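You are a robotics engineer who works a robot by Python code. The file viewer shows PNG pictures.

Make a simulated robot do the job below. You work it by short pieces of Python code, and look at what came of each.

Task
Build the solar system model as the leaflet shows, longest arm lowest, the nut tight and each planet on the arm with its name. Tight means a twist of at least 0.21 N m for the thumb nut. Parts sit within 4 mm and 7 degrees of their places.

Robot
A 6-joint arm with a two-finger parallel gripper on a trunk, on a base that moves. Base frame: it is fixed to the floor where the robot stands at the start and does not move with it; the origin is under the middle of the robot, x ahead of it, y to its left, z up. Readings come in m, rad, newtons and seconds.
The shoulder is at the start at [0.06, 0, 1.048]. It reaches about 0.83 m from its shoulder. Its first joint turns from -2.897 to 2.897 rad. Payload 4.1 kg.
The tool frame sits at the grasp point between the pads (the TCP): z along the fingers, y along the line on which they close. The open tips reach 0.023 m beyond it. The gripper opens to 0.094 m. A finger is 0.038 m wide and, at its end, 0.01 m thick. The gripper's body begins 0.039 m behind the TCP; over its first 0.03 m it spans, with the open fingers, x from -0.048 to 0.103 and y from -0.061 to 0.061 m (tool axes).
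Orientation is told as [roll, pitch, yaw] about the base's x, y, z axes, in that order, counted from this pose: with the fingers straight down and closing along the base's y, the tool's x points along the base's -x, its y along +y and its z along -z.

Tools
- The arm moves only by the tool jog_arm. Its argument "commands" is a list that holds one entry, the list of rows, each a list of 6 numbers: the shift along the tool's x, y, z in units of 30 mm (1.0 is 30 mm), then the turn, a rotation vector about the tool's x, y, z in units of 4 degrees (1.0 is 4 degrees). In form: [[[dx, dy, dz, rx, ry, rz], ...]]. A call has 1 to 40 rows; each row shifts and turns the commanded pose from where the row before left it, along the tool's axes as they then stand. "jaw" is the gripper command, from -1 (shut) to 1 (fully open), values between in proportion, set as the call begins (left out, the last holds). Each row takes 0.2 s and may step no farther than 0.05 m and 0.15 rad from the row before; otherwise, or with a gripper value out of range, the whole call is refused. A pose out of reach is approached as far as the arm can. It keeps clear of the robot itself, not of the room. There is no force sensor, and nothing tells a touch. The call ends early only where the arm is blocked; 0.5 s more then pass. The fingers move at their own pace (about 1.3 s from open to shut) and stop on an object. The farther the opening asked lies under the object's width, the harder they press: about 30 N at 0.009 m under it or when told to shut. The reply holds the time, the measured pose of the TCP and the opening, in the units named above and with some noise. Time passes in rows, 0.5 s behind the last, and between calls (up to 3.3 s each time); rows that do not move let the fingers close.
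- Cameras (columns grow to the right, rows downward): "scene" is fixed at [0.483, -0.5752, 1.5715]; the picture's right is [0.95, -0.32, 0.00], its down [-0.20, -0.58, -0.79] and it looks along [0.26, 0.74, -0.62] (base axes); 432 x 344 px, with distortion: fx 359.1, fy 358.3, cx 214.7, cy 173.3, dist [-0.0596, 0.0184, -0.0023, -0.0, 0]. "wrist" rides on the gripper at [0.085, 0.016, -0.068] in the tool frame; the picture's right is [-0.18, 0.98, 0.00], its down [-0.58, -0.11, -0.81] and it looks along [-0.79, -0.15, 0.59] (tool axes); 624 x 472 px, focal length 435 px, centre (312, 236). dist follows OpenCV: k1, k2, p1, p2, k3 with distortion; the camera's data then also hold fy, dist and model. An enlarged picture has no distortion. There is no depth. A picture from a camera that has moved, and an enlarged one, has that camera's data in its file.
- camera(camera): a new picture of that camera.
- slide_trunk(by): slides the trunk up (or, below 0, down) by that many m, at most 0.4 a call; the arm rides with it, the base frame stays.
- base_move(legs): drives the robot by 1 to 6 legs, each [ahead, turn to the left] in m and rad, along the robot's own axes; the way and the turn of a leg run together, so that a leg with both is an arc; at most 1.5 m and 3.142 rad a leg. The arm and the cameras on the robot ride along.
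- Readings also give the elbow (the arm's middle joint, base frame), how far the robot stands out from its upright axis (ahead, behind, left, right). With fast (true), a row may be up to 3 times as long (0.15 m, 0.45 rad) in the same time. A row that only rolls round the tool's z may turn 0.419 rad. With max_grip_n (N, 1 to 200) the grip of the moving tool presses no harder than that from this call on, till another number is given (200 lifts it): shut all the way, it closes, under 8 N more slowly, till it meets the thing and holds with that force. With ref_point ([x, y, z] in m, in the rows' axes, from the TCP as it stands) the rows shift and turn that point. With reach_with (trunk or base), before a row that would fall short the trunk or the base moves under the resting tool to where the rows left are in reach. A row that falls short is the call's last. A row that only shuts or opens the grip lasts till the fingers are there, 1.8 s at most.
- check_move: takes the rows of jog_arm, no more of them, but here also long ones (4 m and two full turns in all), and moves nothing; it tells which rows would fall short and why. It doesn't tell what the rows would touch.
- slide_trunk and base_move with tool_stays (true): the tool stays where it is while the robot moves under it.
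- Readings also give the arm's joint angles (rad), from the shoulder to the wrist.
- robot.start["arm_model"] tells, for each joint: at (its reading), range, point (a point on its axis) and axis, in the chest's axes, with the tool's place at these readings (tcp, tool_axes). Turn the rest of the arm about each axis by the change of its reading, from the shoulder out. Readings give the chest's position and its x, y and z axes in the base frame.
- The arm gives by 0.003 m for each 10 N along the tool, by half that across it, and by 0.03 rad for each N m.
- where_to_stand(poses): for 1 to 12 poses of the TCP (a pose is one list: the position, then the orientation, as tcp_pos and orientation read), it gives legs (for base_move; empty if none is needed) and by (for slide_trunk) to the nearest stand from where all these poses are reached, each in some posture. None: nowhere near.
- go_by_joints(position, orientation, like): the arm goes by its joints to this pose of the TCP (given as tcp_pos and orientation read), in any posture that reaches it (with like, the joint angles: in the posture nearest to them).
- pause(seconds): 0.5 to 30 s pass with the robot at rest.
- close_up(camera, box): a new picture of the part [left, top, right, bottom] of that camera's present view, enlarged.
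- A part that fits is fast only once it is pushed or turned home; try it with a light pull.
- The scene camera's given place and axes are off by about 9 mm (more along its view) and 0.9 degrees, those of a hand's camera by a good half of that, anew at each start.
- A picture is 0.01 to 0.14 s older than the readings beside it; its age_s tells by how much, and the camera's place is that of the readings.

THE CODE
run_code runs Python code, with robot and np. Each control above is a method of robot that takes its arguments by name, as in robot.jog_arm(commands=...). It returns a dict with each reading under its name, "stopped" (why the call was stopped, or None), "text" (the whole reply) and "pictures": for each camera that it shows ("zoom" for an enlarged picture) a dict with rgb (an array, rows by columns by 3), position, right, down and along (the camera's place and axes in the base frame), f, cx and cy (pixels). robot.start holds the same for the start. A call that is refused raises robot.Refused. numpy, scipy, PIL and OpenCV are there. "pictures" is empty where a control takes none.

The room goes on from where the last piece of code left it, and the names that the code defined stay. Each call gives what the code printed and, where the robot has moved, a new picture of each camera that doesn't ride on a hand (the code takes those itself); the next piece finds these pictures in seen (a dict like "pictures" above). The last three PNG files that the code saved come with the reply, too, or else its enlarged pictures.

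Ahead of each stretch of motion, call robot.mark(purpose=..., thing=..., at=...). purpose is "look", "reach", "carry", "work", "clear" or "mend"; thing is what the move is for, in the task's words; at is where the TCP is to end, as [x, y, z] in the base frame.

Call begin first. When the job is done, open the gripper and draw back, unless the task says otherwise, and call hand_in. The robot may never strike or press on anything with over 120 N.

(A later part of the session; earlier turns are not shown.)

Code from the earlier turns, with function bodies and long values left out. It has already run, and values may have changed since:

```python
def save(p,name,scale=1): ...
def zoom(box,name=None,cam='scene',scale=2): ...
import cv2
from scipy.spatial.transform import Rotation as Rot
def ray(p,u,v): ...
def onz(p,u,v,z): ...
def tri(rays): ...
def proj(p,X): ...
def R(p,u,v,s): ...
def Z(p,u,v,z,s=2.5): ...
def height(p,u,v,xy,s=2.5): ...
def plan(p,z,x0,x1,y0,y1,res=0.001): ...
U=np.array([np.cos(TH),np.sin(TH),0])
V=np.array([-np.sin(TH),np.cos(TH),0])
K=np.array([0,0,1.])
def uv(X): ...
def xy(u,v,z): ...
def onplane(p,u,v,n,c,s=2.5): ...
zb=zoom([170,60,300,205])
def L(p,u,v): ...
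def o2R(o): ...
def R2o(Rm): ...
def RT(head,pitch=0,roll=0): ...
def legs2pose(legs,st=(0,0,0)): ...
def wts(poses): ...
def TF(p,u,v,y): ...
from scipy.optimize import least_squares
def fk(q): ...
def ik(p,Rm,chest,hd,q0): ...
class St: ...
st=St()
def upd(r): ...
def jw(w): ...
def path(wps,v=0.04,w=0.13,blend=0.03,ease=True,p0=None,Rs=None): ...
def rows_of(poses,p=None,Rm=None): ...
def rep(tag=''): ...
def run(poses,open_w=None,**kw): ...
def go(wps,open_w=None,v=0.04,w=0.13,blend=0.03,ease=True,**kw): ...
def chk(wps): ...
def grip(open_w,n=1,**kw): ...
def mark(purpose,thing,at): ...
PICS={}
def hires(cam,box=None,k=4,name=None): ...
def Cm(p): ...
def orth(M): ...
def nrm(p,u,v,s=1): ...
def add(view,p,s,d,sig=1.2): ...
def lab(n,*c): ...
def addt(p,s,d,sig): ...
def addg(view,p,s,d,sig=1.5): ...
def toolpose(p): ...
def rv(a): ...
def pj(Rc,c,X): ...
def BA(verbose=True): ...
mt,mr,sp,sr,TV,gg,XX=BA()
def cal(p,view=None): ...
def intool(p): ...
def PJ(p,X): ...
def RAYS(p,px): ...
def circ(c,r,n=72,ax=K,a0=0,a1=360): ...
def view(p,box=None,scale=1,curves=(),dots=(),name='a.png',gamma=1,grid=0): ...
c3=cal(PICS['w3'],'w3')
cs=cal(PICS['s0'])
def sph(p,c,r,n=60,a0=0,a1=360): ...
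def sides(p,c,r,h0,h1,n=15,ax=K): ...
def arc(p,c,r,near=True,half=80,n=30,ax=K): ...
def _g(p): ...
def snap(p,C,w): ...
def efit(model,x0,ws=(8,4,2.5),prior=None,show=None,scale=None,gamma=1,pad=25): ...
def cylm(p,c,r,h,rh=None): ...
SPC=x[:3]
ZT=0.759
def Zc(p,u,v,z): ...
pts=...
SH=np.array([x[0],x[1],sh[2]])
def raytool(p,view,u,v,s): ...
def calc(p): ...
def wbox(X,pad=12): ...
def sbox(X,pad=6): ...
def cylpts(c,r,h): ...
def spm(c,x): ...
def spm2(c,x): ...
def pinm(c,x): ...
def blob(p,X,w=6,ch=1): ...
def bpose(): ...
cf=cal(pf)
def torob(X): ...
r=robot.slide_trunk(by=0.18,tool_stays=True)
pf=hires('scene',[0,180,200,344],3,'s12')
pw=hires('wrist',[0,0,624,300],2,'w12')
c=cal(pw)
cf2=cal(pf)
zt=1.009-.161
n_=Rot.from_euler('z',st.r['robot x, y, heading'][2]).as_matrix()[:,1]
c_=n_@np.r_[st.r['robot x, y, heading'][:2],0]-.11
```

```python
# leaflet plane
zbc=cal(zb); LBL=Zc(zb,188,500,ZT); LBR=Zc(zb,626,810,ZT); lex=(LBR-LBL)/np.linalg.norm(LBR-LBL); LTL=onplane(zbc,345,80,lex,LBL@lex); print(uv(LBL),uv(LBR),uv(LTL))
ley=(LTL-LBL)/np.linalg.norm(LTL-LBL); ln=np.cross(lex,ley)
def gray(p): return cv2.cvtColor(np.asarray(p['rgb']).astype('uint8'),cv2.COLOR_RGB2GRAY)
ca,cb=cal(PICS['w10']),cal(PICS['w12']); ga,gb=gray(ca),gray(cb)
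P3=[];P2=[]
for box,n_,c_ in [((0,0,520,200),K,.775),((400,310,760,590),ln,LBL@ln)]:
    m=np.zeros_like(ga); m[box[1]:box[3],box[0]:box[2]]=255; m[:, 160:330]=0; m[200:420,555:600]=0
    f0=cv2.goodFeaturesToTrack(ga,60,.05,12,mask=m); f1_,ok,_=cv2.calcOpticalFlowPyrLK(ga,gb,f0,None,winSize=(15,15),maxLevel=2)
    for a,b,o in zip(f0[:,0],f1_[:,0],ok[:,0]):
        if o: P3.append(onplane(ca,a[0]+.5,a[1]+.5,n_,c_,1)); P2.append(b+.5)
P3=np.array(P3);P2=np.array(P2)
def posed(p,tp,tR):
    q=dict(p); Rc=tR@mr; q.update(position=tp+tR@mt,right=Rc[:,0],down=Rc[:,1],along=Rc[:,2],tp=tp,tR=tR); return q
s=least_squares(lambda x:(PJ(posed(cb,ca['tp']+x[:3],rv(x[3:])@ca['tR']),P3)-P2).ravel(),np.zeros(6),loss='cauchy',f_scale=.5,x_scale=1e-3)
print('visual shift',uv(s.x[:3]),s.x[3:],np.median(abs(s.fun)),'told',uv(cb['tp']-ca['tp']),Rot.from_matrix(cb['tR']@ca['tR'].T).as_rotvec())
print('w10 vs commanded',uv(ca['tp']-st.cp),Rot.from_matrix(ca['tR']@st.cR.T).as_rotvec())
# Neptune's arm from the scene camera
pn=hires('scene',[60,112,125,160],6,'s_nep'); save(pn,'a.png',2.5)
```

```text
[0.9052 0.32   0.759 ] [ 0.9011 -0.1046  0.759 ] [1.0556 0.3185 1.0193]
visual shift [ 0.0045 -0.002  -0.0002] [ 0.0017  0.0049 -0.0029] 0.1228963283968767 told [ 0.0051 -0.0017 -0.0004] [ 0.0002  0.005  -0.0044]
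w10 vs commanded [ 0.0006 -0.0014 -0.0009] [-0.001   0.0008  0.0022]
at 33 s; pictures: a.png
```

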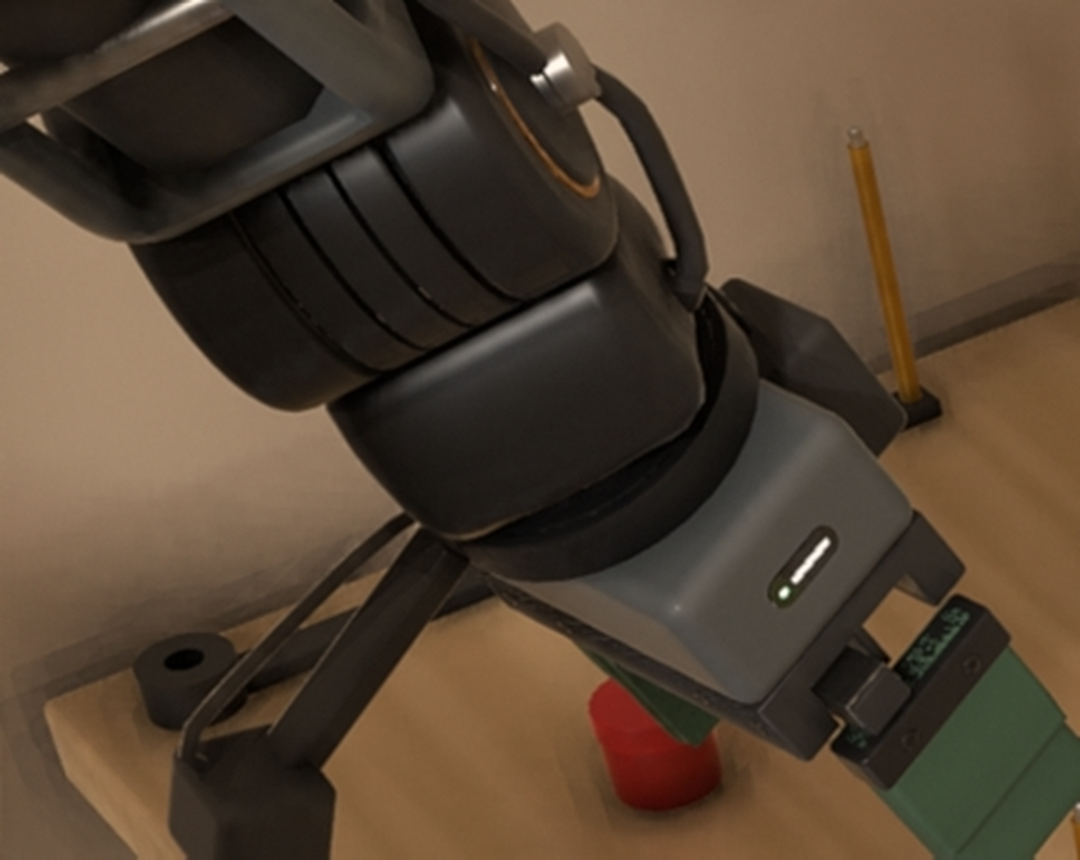

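```python
st.cp=st.cp+xy(.0046,-.0026,-.0004); st.cR=rv([.0015,.006,0])@st.cR
def anchor(p=None,a=.5):
    "pull the tracked commanded pose toward the told one"
    tp,tR=(st.p,st.R) if p is None else toolpose(p)
    if p is not None: tp=(tp*2+st.p)/3; tR=Rot.from_matrix([tR,tR,st.R]).mean().as_matrix()
    st.cp=st.cp+a*(tp-st.cp); st.cR=rv(a*Rot.from_matrix(tR@st.cR.T).as_rotvec())@st.cR
def sdbox(P,lo,hi):
    lo,hi=np.array(lo),np.array(hi); q=np.abs(P-(lo+hi)/2)-(hi-lo)/2; return np.linalg.norm(np.maximum(q,0),axis=1)+np.minimum(q.max(1),0)
def sdcap(P,a,b,r):
    a,b=np.array(a),np.array(b); t=np.clip((P-a)@(b-a)/((b-a)@(b-a)),0,1); return np.linalg.norm(P-a-np.outer(t,b-a),axis=1)-r
def sdcyl(P,c,ax,r,h):
    d=P-c; z=d@ax; q=np.stack([np.linalg.norm(d-np.outer(z,ax),axis=1)-r,abs(z)-h],1); return np.linalg.norm(np.maximum(q,0),axis=1)+np.minimum(q.max(1),0)
def hand_sd(Pw,p,Rm,w):
    P=(Pw-p)@Rm; Pa=P.copy(); Pa[:,1]=abs(Pa[:,1]); h=w/2
    return {'finger':np.minimum(sdbox(Pa,(-.019,h,-.03),(.019,h+.0105,.023)),sdbox(Pa,(-.021,h,-.04),(.021,h+.0145,.010))),
     'housing':sdbox(P,(-.027,-.047,-.092),(.027,.047,-.039)),'box':sdbox(P,(-.048,-.013,-.088),(-.026,.013,-.046)),
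     'cam':np.minimum(sdbox((P-mt)@mr,(-.016,-.016,-.026),(.016,.016,.002)),sdcap(P,(.08,.014,-.08),(.03,.005,-.092),.007)),
     'flange':sdcyl(P,np.array([0,0,-.125]),K,.042,.04)}
def line(a,b,r=0,step=.003):
    n=max(2,int(np.linalg.norm(np.array(b)-a)/step)+1); return np.c_[np.linspace(a,b,n),np.full(n,r)]
ARM={'nep':(.214,.091),'ura':(.192,.086),'sat':(.155,.082),'jup':(.117,.076),'mars':(.092,.072),'ear':(.072,.067),'ven':(.054,.062),'mer':(.038,.057)}
def hdv(h): return np.cos(np.radians(h))*U+np.sin(np.radians(h))*V
def armpts(n,c,h):
    "c: centre of the hub's underside"
    L_,H_=ARM[n]; e=hdv(h); s=np.cross(K,e); c=np.array(c)
    return np.vstack([np.c_[circ(c+z*K,.011,16),np.full(16,.003)] for z in(.003,.011)]+[line(c+.003*K+k*s,c+.003*K+e*(L_+.004)+k*s,.003) for k in(-.004,.004)]+[line(c+e*L_,c+e*L_+(H_-.003)*K,.003)])
def sheet(a,e1,e2,step=.008): return np.vstack([line(a+e2*t,a+e1+e2*t,0,step) for t in np.linspace(0,1,int(np.linalg.norm(e2)/step)+1)])
def pot(c): return np.vstack([np.c_[circ([c[0],c[1],z],.014,16),np.full(16,.003)] for z in(.765,.775,.783)])
W={'shaft':line(SH,np.r_[SH[:2],.942],.005),'leaflet':sheet(LBL,LBR-LBL,LTL-LBL),'wall':sheet(xy(.3,.583,.76),.9*U,.5*K,.012),'backwall':sheet(xy(1.178,.2,.76),.38*V,.4*K,.012),
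 'red':pot(pts['red']),'blue':pot(pts['blue']),'nut':pot(XX['nut'])-[0,0,.013,0],'disc':np.vstack([np.c_[circ(np.r_[SH[:2],.771],r_,60),np.full(60,.004)] for r_ in(.081,.07,.06,.05,.04,.03)])}
LAY={'nep':(xy(.5525,.5463,ZT),-.7),'ura':(xy(1.0345,.4945,ZT),179.6),'jup':(xy(1.020,.4234,ZT),178.9),'mars':(xy(.853,.4122,ZT),-90),'sat':(xy(.835,.0537,ZT),89.9),'ear':(xy(.592,.255,ZT),2.3),'ven':(xy(1.10,.456,ZT),83),'mer':(xy(1.001,.349,ZT),138)}
for n,(c,h) in LAY.items(): W[n]=armpts(n,c,h)
HEAD={'nep':96.9,'ura':-113.5,'sat':139.8,'jup':-62.9,'mars':-157.8,'ear':45.6,'ven':-19,'mer':104.8}
def stand(): return np.array(st.r['chest position']),st.r['robot x, y, heading'][2]
def clearance(p,Rm,w,skip=(),q=None,stnd=None,extra=None,Wd=None):
    out=[]; Wd=W if Wd is None else Wd
    if q is not None:
        ch,hd=stnd or stand(); C=Rot.from_euler('z',hd).as_matrix(); _,_,J=fk(q); J=[ch+C@j for j in J]
        q2=q.copy(); q2[6]=0; q2[5]=0; a6=C@fk(q2)[1][:,1]
    for n,P in Wd.items():
        if n in skip: continue
        D=hand_sd(P[:,:3],p,Rm,w)
        if q is not None: D.update(drum=sdcyl(P[:,:3],J[4],a6,.042,.046),fore=np.minimum(sdcap(P[:,:3],J[3],J[4]+(J[3]-J[4])*.2,.045),sdcap(P[:,:3],J[2],J[3],.055)),upper=sdcap(P[:,:3],J[1],J[2],.062),plate=sdbox((P[:,:3]-ch)@C,(-.12,-.11,-.24),(.18,.19,-.16)),foot=sdcyl(P[:,:3],J[0]+.05*K,K,.085,.06))
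        if extra is not None:
            from scipy.spatial import cKDTree
            D['held']=cKDTree(p+extra[:,:3]@Rm.T).query(P[:,:3])[0]-extra[:,3].max()
        k=min(D,key=lambda k:(D[k]-P[:,3]).min()); out.append((round(float((D[k]-P[:,3]).min())*1e3,1),n,k))
    return sorted(out)
def test(poses,w,skip=(),stnd=None,q0=None,extra=None,nshow=4):
    q=st.q.copy() if q0 is None else q0; ch,hd=stnd or stand(); best={}; Q=[]; bad=0
    for i,(p,Rm) in enumerate(poses):
        q,e=ik(p,Rm,ch,hd,q); Q.append(q); bad=max(bad,e)
        for d,n,k in clearance(p,Rm,w,skip,q,stnd,extra):
            if n not in best or d<best[n][0]: best[n]=(d,n,k,i)
    Q=np.array(Q); print('n',len(Q),'ikerr %.4f'%bad,'qend',np.round(Q[-1],2),'min|q6| %.2f'%abs(Q[:,5]).min(),'q4 %.2f..%.2f'%(Q[:,3].min(),Q[:,3].max()),'maxstep %.2f'%(abs(np.diff(Q,axis=0)).max() if len(Q)>1 else 0),sorted(best.values())[:nshow]); return Q[-1]
pp=path([(xy(.61,.33,.90),RT(70,8)),(xy(.632,.46,.865),RT(150,0)),(xy(.637,.503,.84),RT(179.3,0))],w=.145)
test(pp,.086)
test([(xy(.637,.513,.7835),RT(179.3))],.086,q0=np.array([-.6,.8,0,.8,0,1.3,2.2]))
```

```text
n 23 ikerr 0.0000 qend [-0.61  1.01  0.    1.06  0.    1.07 -2.17] min|q6| 0.34 q4 1.06..2.41 maxstep 0.27 [(19.2, 'wall', 'drum', 22), (32.4, 'red', 'finger', 22), (52.0, 'nep', 'finger', 22), (56.3, 'ear', 'finger', 6)]
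n 1 ikerr 0.1122 qend [-0.54  0.91  0.    1.62  1.01  0.27  3.  ] min|q6| 0.27 q4 1.62..1.62 maxstep 0.00 [(3.7, 'nep', 'finger', 0), (12.3, 'wall', 'finger', 0), (12.8, 'red', 'finger', 0), (84.9, 'ura', 'cam', 0)]
at 33 s; pictures: none, as the robot has not moved
```

```python
mark('reach','Neptune arm',xy(.637,.513,.7835))
run(pp)
pw=hires('wrist',[0,0,624,300],3,'w13'); anchor(pw); save(pw,'a.png',.8)
ps=hires('scene',[55,85,150,175],4,'s13'); save(ps,'b.png',2)
```

```text
t 38.2 uv [0.6361 0.5034 0.8413] err mm [-0.9  0.4  1.3] mrad [-1.3 -4.8  1.9] open 0.0856 q [-0.614  1.005  0.     1.063 -0.007  1.073 -2.166] stop None
at 38 s; pictures: scene, a.png, b.png
```

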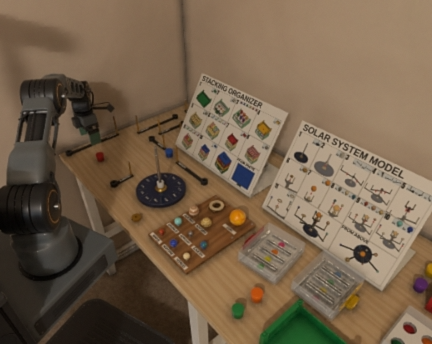

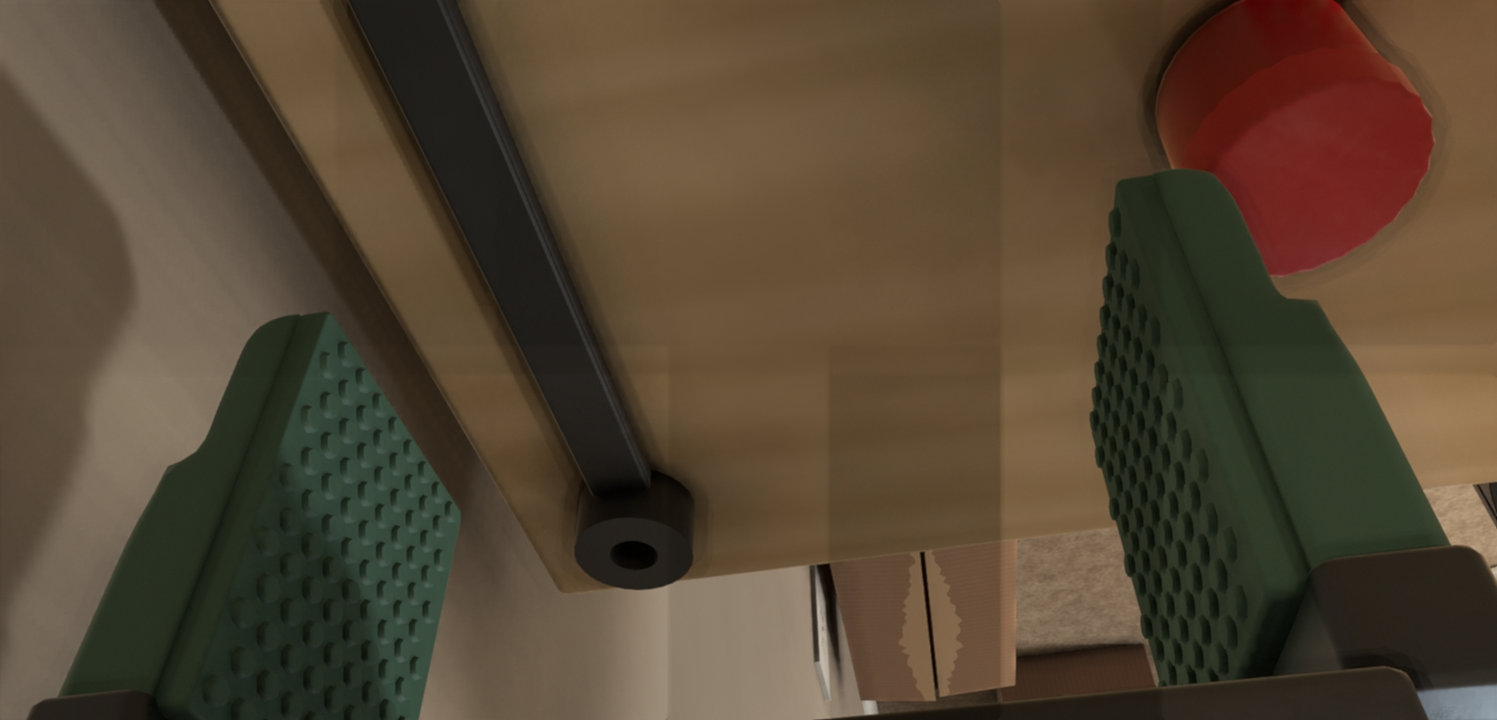

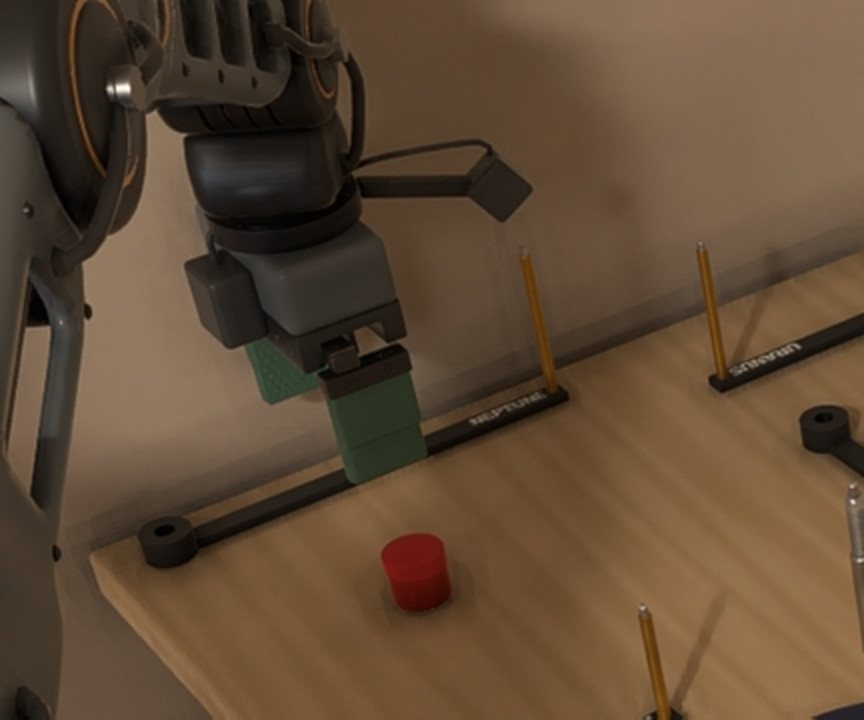

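```python
cw=calc(pw); csx=cal(ps)
for z in(.25,.28,.3): print('box',z,[uv(Z(cw,*a,z,.8))[:2] for a in[(1016,542),(1015,686),(830,565),(862,698)]])
print('skirt',uv(Z(cw,812,570,0.07,.8)),uv(Z(cw,816,660,0.07,.8)))
h0=Z(cw,634,554,ZT+.014,.8); print(uv(h0))
def hubm(p,c,r,h,rh): return [(p,arc(p,c,r,False,85)),(p,circ(c,rh,30))]+[(p,s) for s in sides(p,c,r,-h*.85,-h*.15,8)]
x=efit(lambda x:hubm(cw,x[:3],x[3],.014,x[4])+hubm(csx,x[:3]+x[5:8],x[3],.014,x[4])+[(csx,arc(csx,x[:3]+x[5:8]-x[8]*K,x[3],True,70))],[*h0,.013,.0052,0,0,0,.014],prior=[1]*5+[.0005]*3+[1],show='a.png',gamma=.6); print(uv(x[:3]),x[3:],efit.med); hubN=x[:3]; RHUB=x[3]
def barl(c,h,s,z,a,b,n=20): e=hdv(h); return np.array(c)+np.cross(K,e)*s+z*K+np.outer(np.linspace(a,b,n),e)
b0=hubN-.014*K
y=efit(lambda y:[(cw,barl(b0,y[0],y[1],y[2],.02,.10)),(cw,barl(b0,y[0],-y[1],0,.02,.10)),(csx,barl(b0+x[5:8],y[0],y[1],y[2],.02,.07)),(csx,barl(b0+x[5:8],y[0],-y[1],0,.02,.07))],[-.7,.007,.006],ws=(10,5,2.5),show='b.png',gamma=.6); print(y,efit.med)
print('red',uv(Z(cw,1320,175,.786,.8)),'edge',uv(Z(cw,213,0,ZT,.8)),uv(Z(cw,560,593,ZT,.8)))
```

```text
box 0.25 [array([-0.1632,  0.3843]), array([-0.4632,  0.3856]), array([-0.1633,  0.5774]), array([-0.4539,  0.5774])]
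box 0.28 [array([-0.123 ,  0.3888]), array([-0.4093,  0.3901]), array([-0.1231,  0.5732]), array([-0.4005,  0.5732])]
box 0.3 [array([-0.0962,  0.3919]), array([-0.3735,  0.3931]), array([-0.0962,  0.5704]), array([-0.3649,  0.5704])]
skirt [-0.4108  0.6283  0.07  ] [-0.6423  0.6582  0.07  ]
[0.5505 0.5451 0.773 ]
[0.5517 0.5446 0.7745] [ 0.0127  0.0051 -0.     -0.     -0.0014  0.0142] 0.1551345751533665
[-0.5041  0.0068  0.0049] 0.5017280523079295
red [0.6283 0.4256 0.786 ] edge [0.669  0.5722 0.759 ] [0.5212 0.5742 0.759 ]
at 38 s; pictures: a.png, b.png
```

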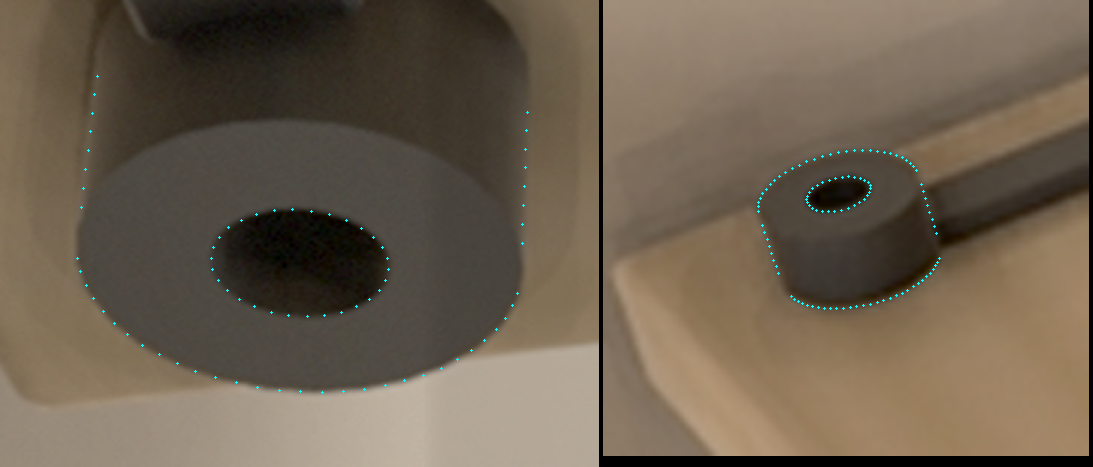

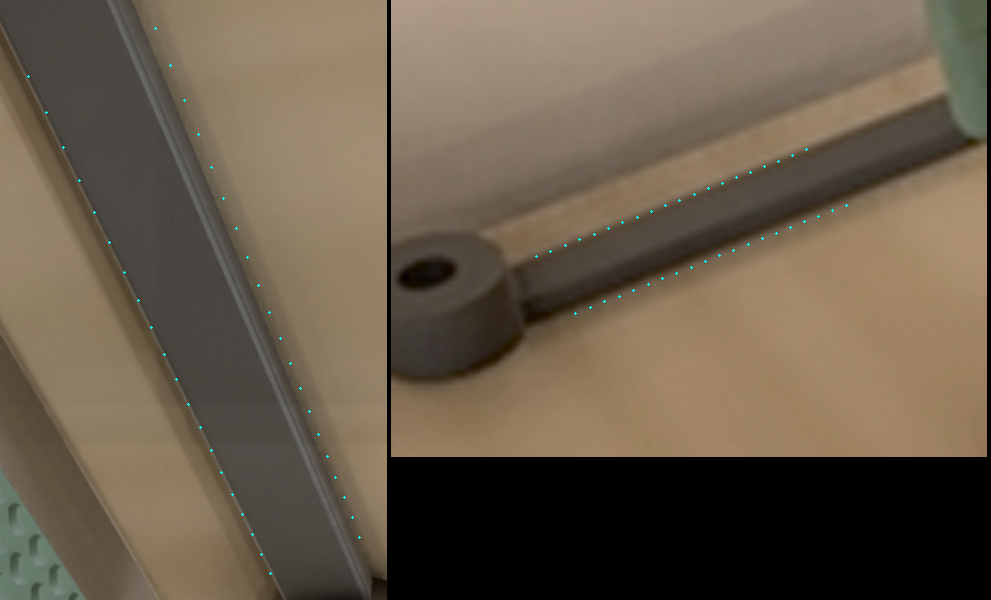

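```python
pe=hires('scene',[108,170,135,192],6); ce=cal(pe)
xe=efit(lambda x:hubm(ce,np.r_[x[:2],.773],x[2],.014,x[3])+[(ce,arc(ce,np.r_[x[:2],.773-x[4]],x[2],True,60))],[*pts['ear_hub'][:2],.013,.0052,.014],show=True,gamma=.6); print('earth hub, scene only',uv([*xe[:2],0]),xe[2:]); i1=efit.im
xe=efit(lambda x:hubm(cs,np.r_[x[:2],.773],x[2],.014,x[3])+[(cs,arc(cs,np.r_[x[:2],.773-x[4]],x[2],True,60))],[*pts['sat_hub'][:2],.013,.0052,.014],show=True,gamma=.6); print('sat hub, scene only',uv([*xe[:2],0]),xe[2:])
xe=efit(lambda x:cylm(cs,np.r_[x[:2],.779],x[2],x[3]),[*SPC[:2],.011,.02]); print('spacer scene only',xe[2:])
xe=efit(lambda x:[(c3,arc(c3,x[:3],x[3],False,60)),(c3,circ(x[:3],x[4],30)),(c3,arc(c3,x[:3]-x[5]*K,x[3],True,60))]+hubm(cs,x[:3],x[3],.014,x[4]),[*XX['ear_hub'],.013,.0052,.014]); print('earth hub 2 views',uv(xe[:3]),xe[3:])
view(cw,[650,480,950,780],3.3,gamma=.6,name='a.png')
view(PICS['s0'],[330,420,510,540],6,gamma=.5,name='b.png')
view(PICS['s0'],[720,340,940,520],5,gamma=.5,name='c.png')
```

```text
earth hub, scene only [0.592  0.2548 0.    ] [0.0129 0.0049 0.014 ]
sat hub, scene only [0.8349 0.0533 0.    ] [0.0128 0.005  0.0141]
spacer scene only [0.011  0.0198]
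earth hub 2 views [0.592  0.2551 0.7732] [0.0128 0.0051 0.0139]
at 38 s; pictures: a.png, b.png, c.png
```

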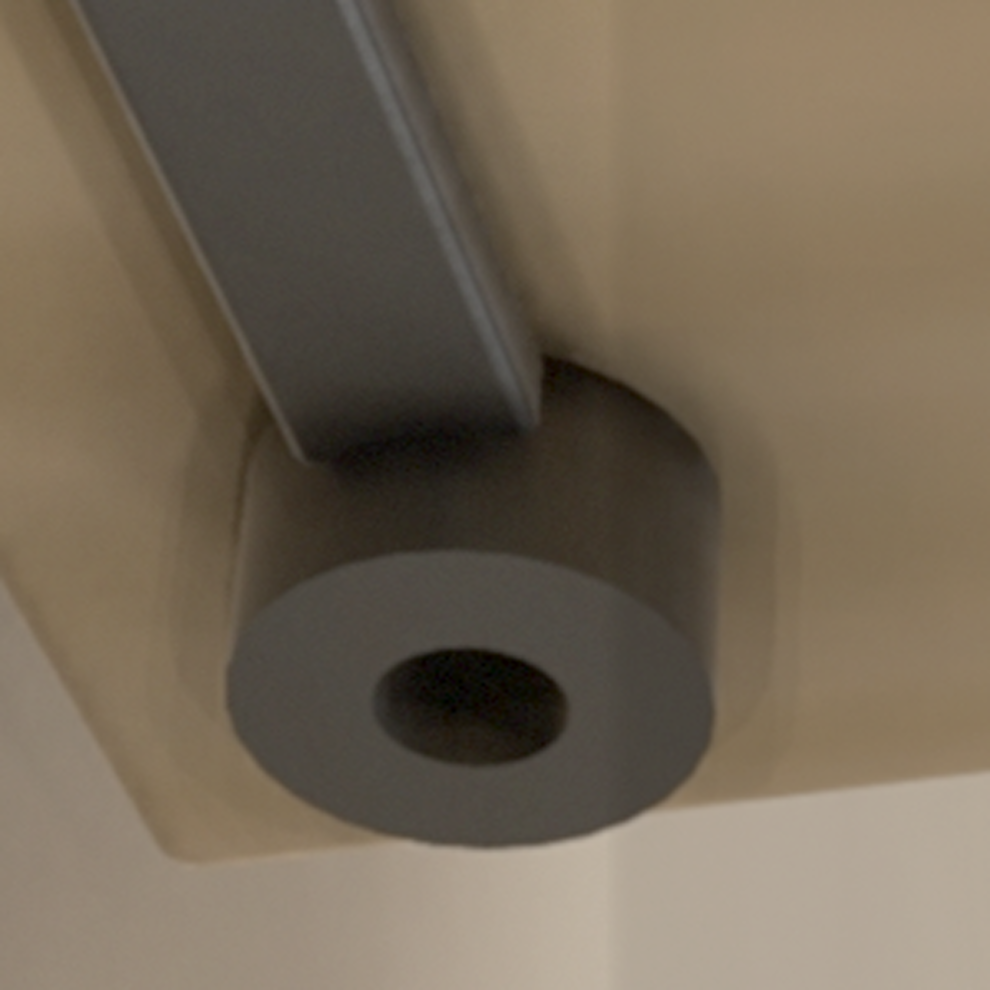

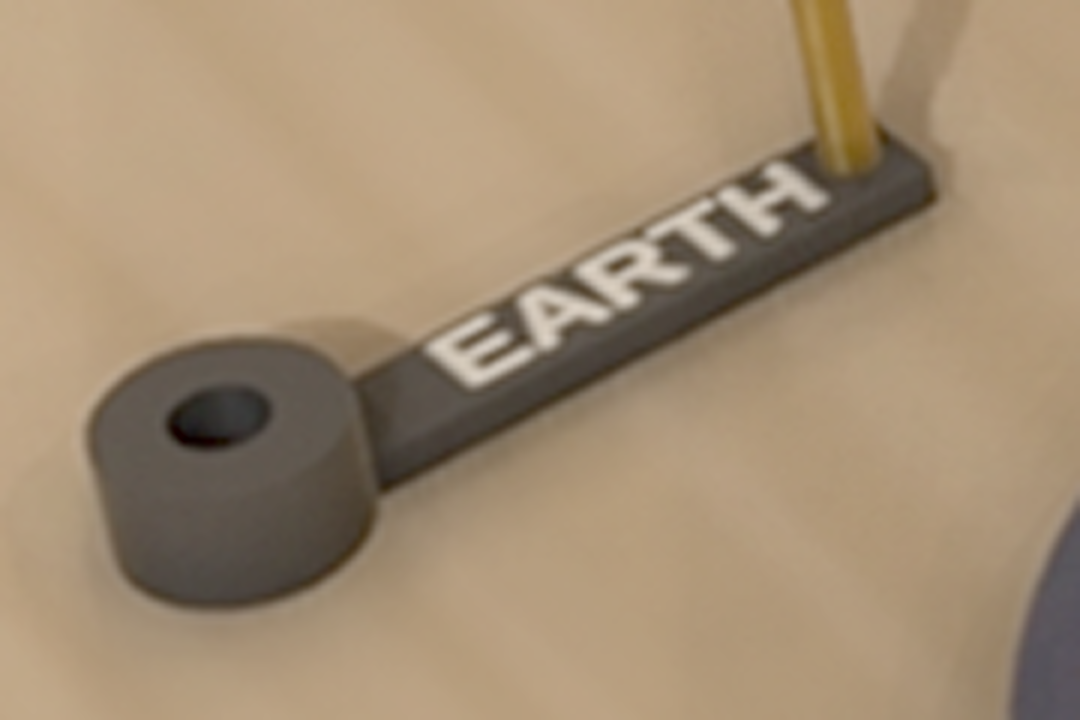

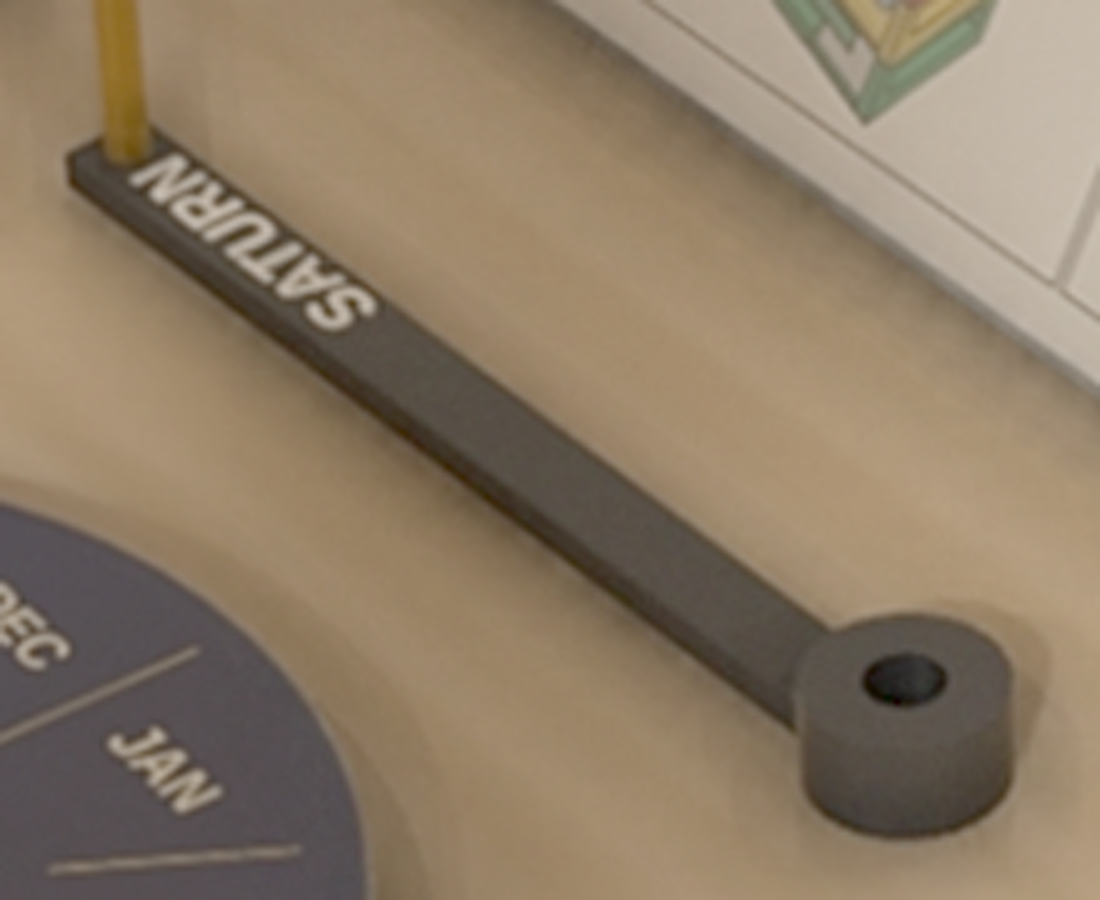

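```python
RHUB=.01285; RH=.0051
xw=efit(lambda x:hubm(cw,x,RHUB,.014,RH)+[(cw,arc(cw,x,RHUB,True,70))],hubN); print('hub by size',uv(xw),efit.med); hubN=xw; c13=cw
def oncyl(p,u,v,c,r):
    o,d=ray(p,u,v); a=d[:2]@d[:2]; b=d[:2]@(o-c)[:2]; t=(-b-np.sqrt(b*b-a*((o-c)[:2]@(o-c)[:2]-r*r)))/a; return o+d*t
for a in[(298,455),(538,420),(543,355)]: print(uv(oncyl(cw,650+a[0]/3.3,480+a[1]/3.3,hubN,RHUB))-uv(hubN))
RN=RT(179.4); Pn=hubN-.014*K+hdv(-.6)*.085-.0315*V+(.023+.001)*K; print(uv(Pn))
go([(Pn+.03*K,RN),(Pn+.012*K,RN)],v=.02,blend=.005)
pw=hires('wrist',[100,0,500,300],3,'w14'); cw=calc(pw); save(pw,'a.png')
xw=efit(lambda x:[(cw,circ(x,RH,30)),(cw,arc(cw,x,RHUB,False,60)),(cw,arc(cw,x,RHUB,True,60))],hubN,ws=(12,6,3),show='b.png',gamma=.6); print(uv(xw),efit.med)
```

```text
hub by size [0.5514 0.5447 0.7741] 0.3029664024033287
[ 0.011   0.0067 -0.0093]
[ 0.0112 -0.0064 -0.0093]
[ 0.0112 -0.0064 -0.0138]
[0.6363 0.5124 0.7841]
 t 39.3 uv [0.6365 0.5109 0.7979] err mm [ 0.2 -1.5  1.8] mrad [-1.9 -0.7 -1.9] open 0.0856 q [-0.62   1.107  0.     1.004  0.002  1.033 -2.164] stop None
[0.5533 0.5443 0.7734] 0.0
at 39 s; pictures: scene, a.png, b.png
```

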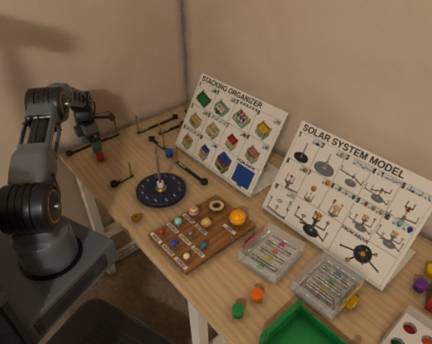

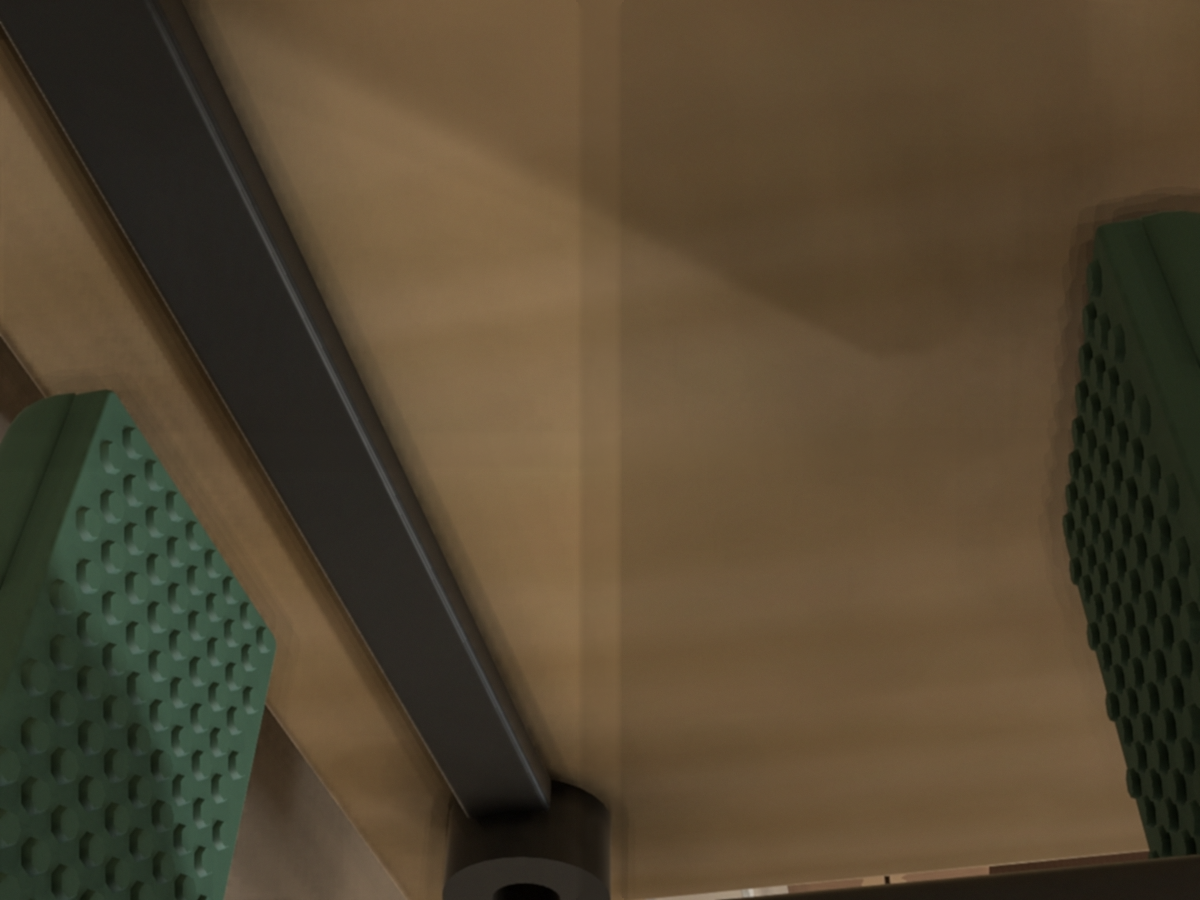

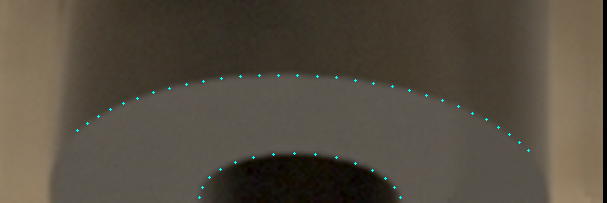

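```python
pw=hires('wrist',[100,0,400,330],4,'w14'); cw=calc(pw)
def m2(x):
    c=x[:3]; b=c-.014*K
    return hubm(c13,c,x[3],.014,x[4])+[(c13,arc(c13,c,x[3],True,70)),(cw,circ(c,x[4],30)),(cw,arc(cw,c,x[3],True,70))]+[(cw,s) for s in sides(cw,c,x[3],-.01,-.001,8)]
x=efit(m2,[*hubN,RHUB,RH],ws=(10,5,2.5),show='a.png',gamma=.6); print(uv(x[:3]),x[3:],efit.med)
xw=efit(lambda x:[(cw,circ(x,RH,30)),(cw,arc(cw,x,RHUB,True,70))]+[(cw,s) for s in sides(cw,x,RHUB,-.01,-.001,8)],hubN,ws=(10,5,2.5)); print('size only',uv(xw))
b0=x[:3]-.014*K
y=efit(lambda y:[(p,barl(b0+y[1]*V,y[0],.0062,y[2],.02,.10)) for p in(c13,cw)]+[(p,barl(b0+y[1]*V,y[0],-y[4],y[3],.02,.10)) for p in(c13,cw)],[-.5,0,.005,0.0003,.0062],ws=(4,3,2),show='b.png',gamma=.6); print(y,efit.med)
```

```text
[0.5436 0.5473 0.7679] [0.0134 0.0053] 0.3973810006902273
size only [0.5511 0.5449 0.7721]
[ 0.0376 -0.0006  0.0066  0.0018  0.0068] 0.28897861861449203
at 39 s; pictures: a.png, b.png
```

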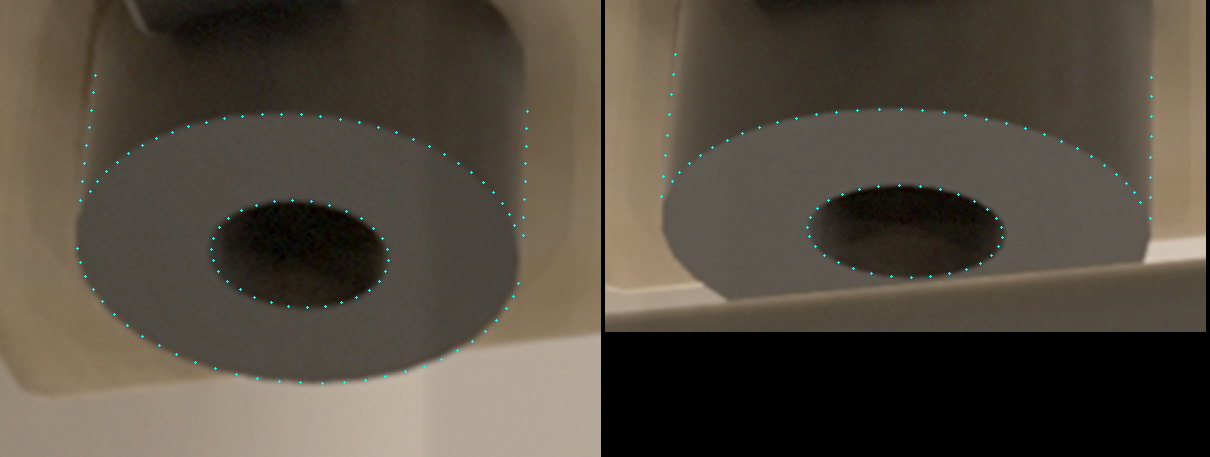

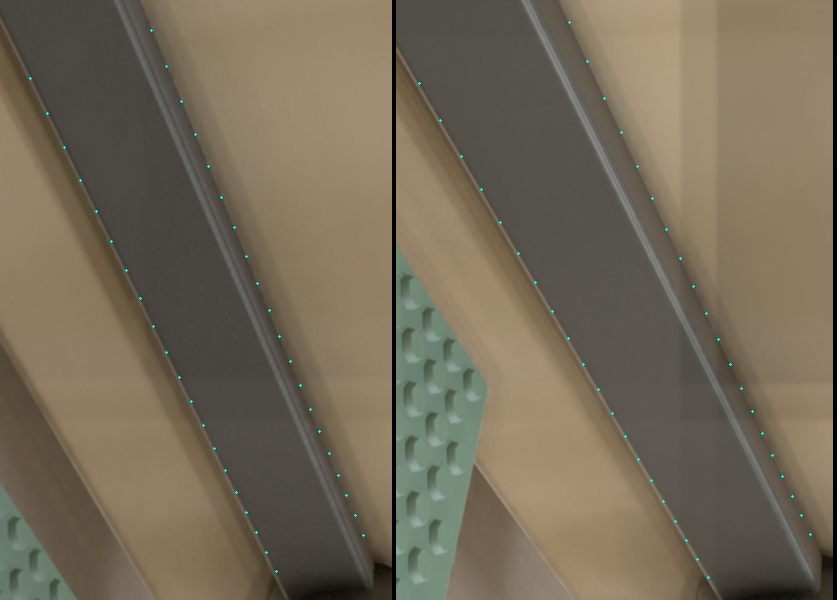

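```python
go([(st.cp-.0142*K,RN)],v=.008)
pw=hires('wrist',[0,0,400,330],3,'w15'); cw=calc(pw); save(pw,'a.png')
ps=hires('scene',[60,125,125,175],6,'s15'); save(ps,'b.png',2.5)
b0=xw-.014*K
y=efit(lambda y:[(cw,barl(b0+y[1]*V+y[2]*K,y[0],.0063,.0048,.02,.10)),(cw,barl(b0+y[1]*V+y[2]*K,y[0],-.0063,0.0002,.02,.10))],[-.5,0,0],ws=(8,4,2)); print(y,efit.med)
c14=posed(PICS['w14'],st.cp+.0142*K,st.cR)
y=efit(lambda y:[(c14,barl(b0+y[1]*V+y[2]*K,y[0],.0063,.0048,.02,.10)),(c14,barl(b0+y[1]*V+y[2]*K,y[0],-.0063,0.0002,.02,.10))],[-.5,0,0],ws=(8,4,2)); print(y,efit.med)
```

```text
t 40.4 uv [0.635  0.5104 0.7841] err mm [-1.3 -1.9  2.2] mrad [-1.9 -0.7 -1.9] open 0.0856 q [-0.62   1.134  0.     0.995  0.002  1.012 -2.164] stop None
[ 0.1599 -0.0003  0.0008] 0.17834815586824554
[ 0.1714 -0.0026  0.0049] 0.18005560755940353
at 40 s; pictures: scene, a.png, b.png
```

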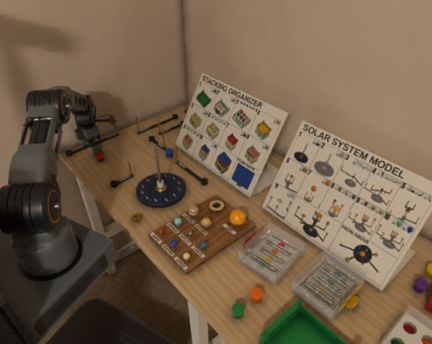

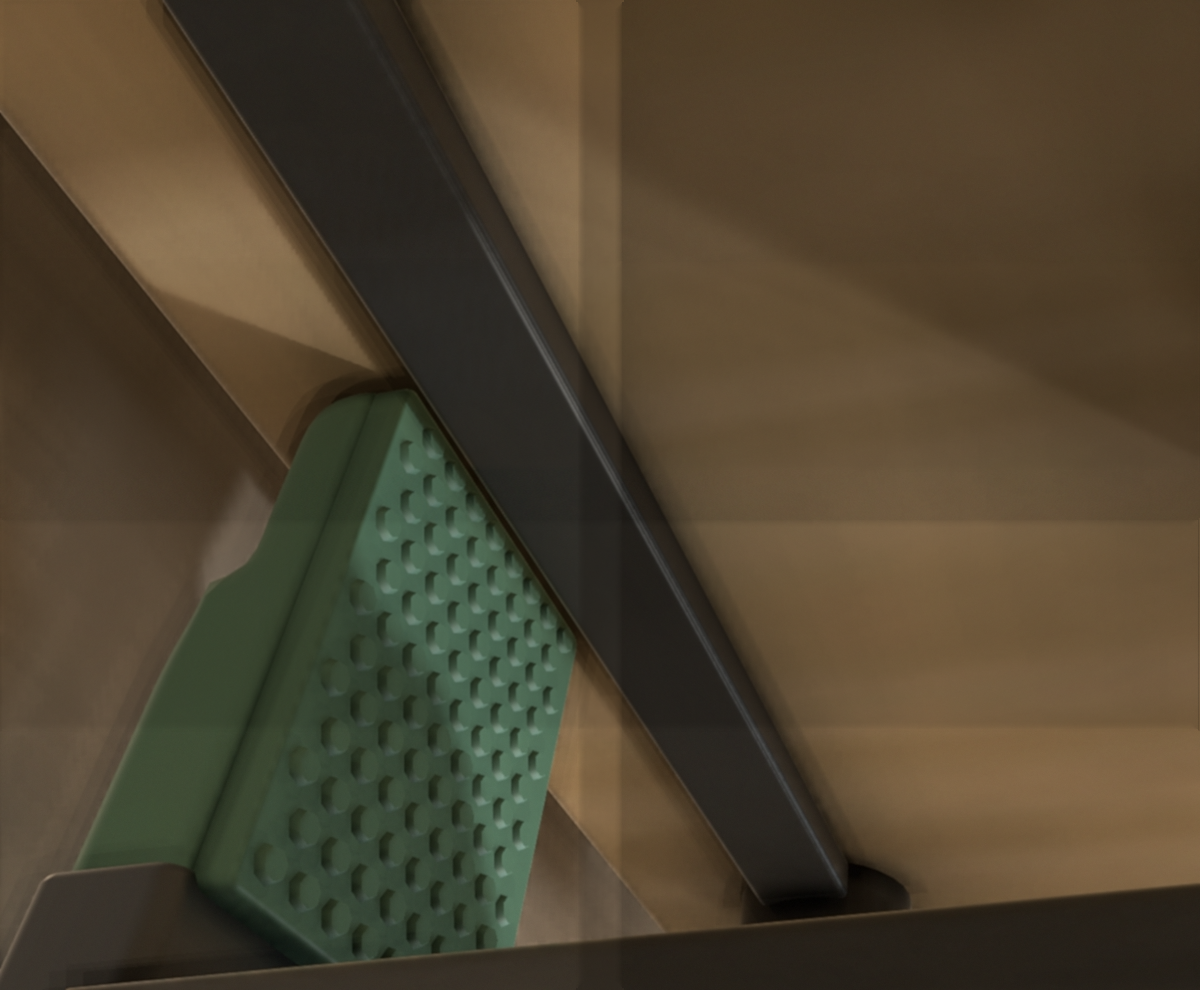

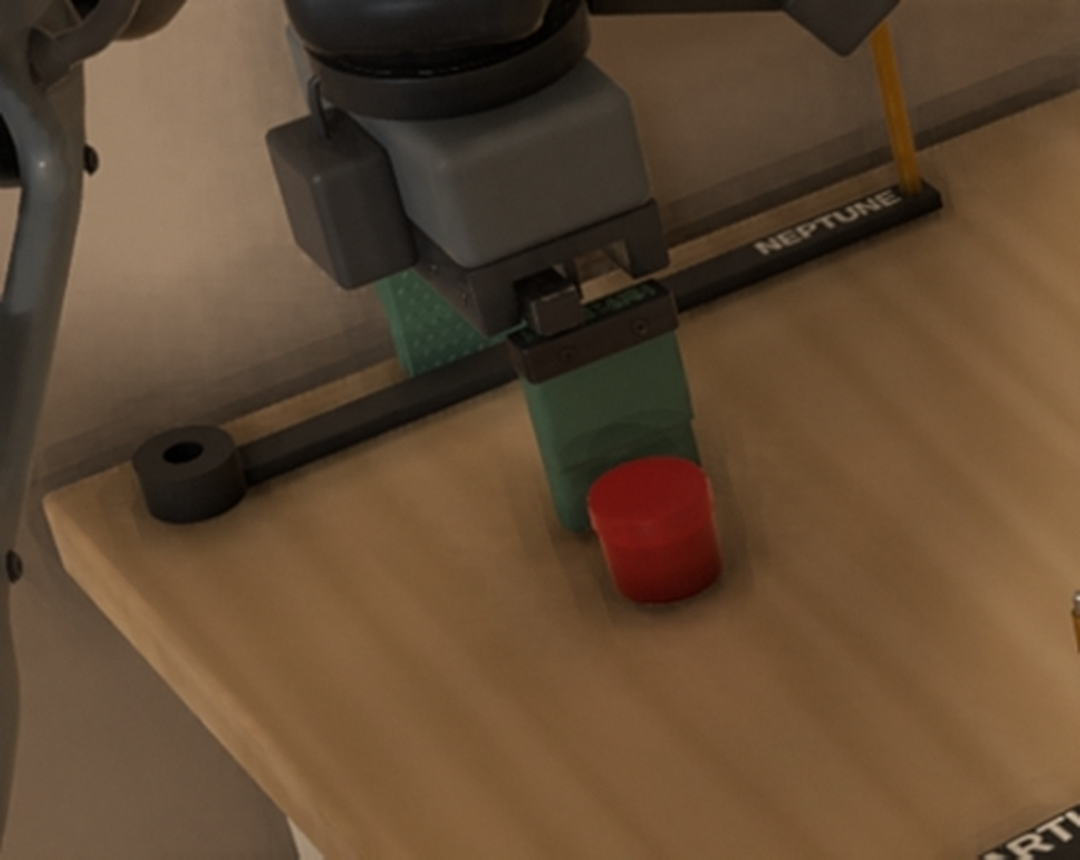

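```python
go([(st.cp-.0008*K,RN)])
grip(0,max_grip_n=40)
pw=hires('wrist',[130,0,460,330],3,'w16'); cw=calc(pw); save(pw,'a.png')
ps=hires('scene',[60,115,132,172],6,'s16'); save(ps,'b.png',2.5)
```

```text
t 40.7 uv [0.6349 0.5105 0.7841] err mm [-1.4 -1.9  3. ] mrad [-1.9 -0.7 -1.9] open 0.0857 q [-0.62   1.136  0.     0.995  0.002  1.012 -2.162] stop None
 t 42.3 uv [0.6352 0.5104 0.7841] err mm [-1.1 -1.9  3. ] mrad [-0.6 -1.3  1.1] open 0.012 q [-0.62   1.136  0.     0.993  0.     1.012 -2.166] stop None
at 42 s; pictures: scene, a.png, b.png
```

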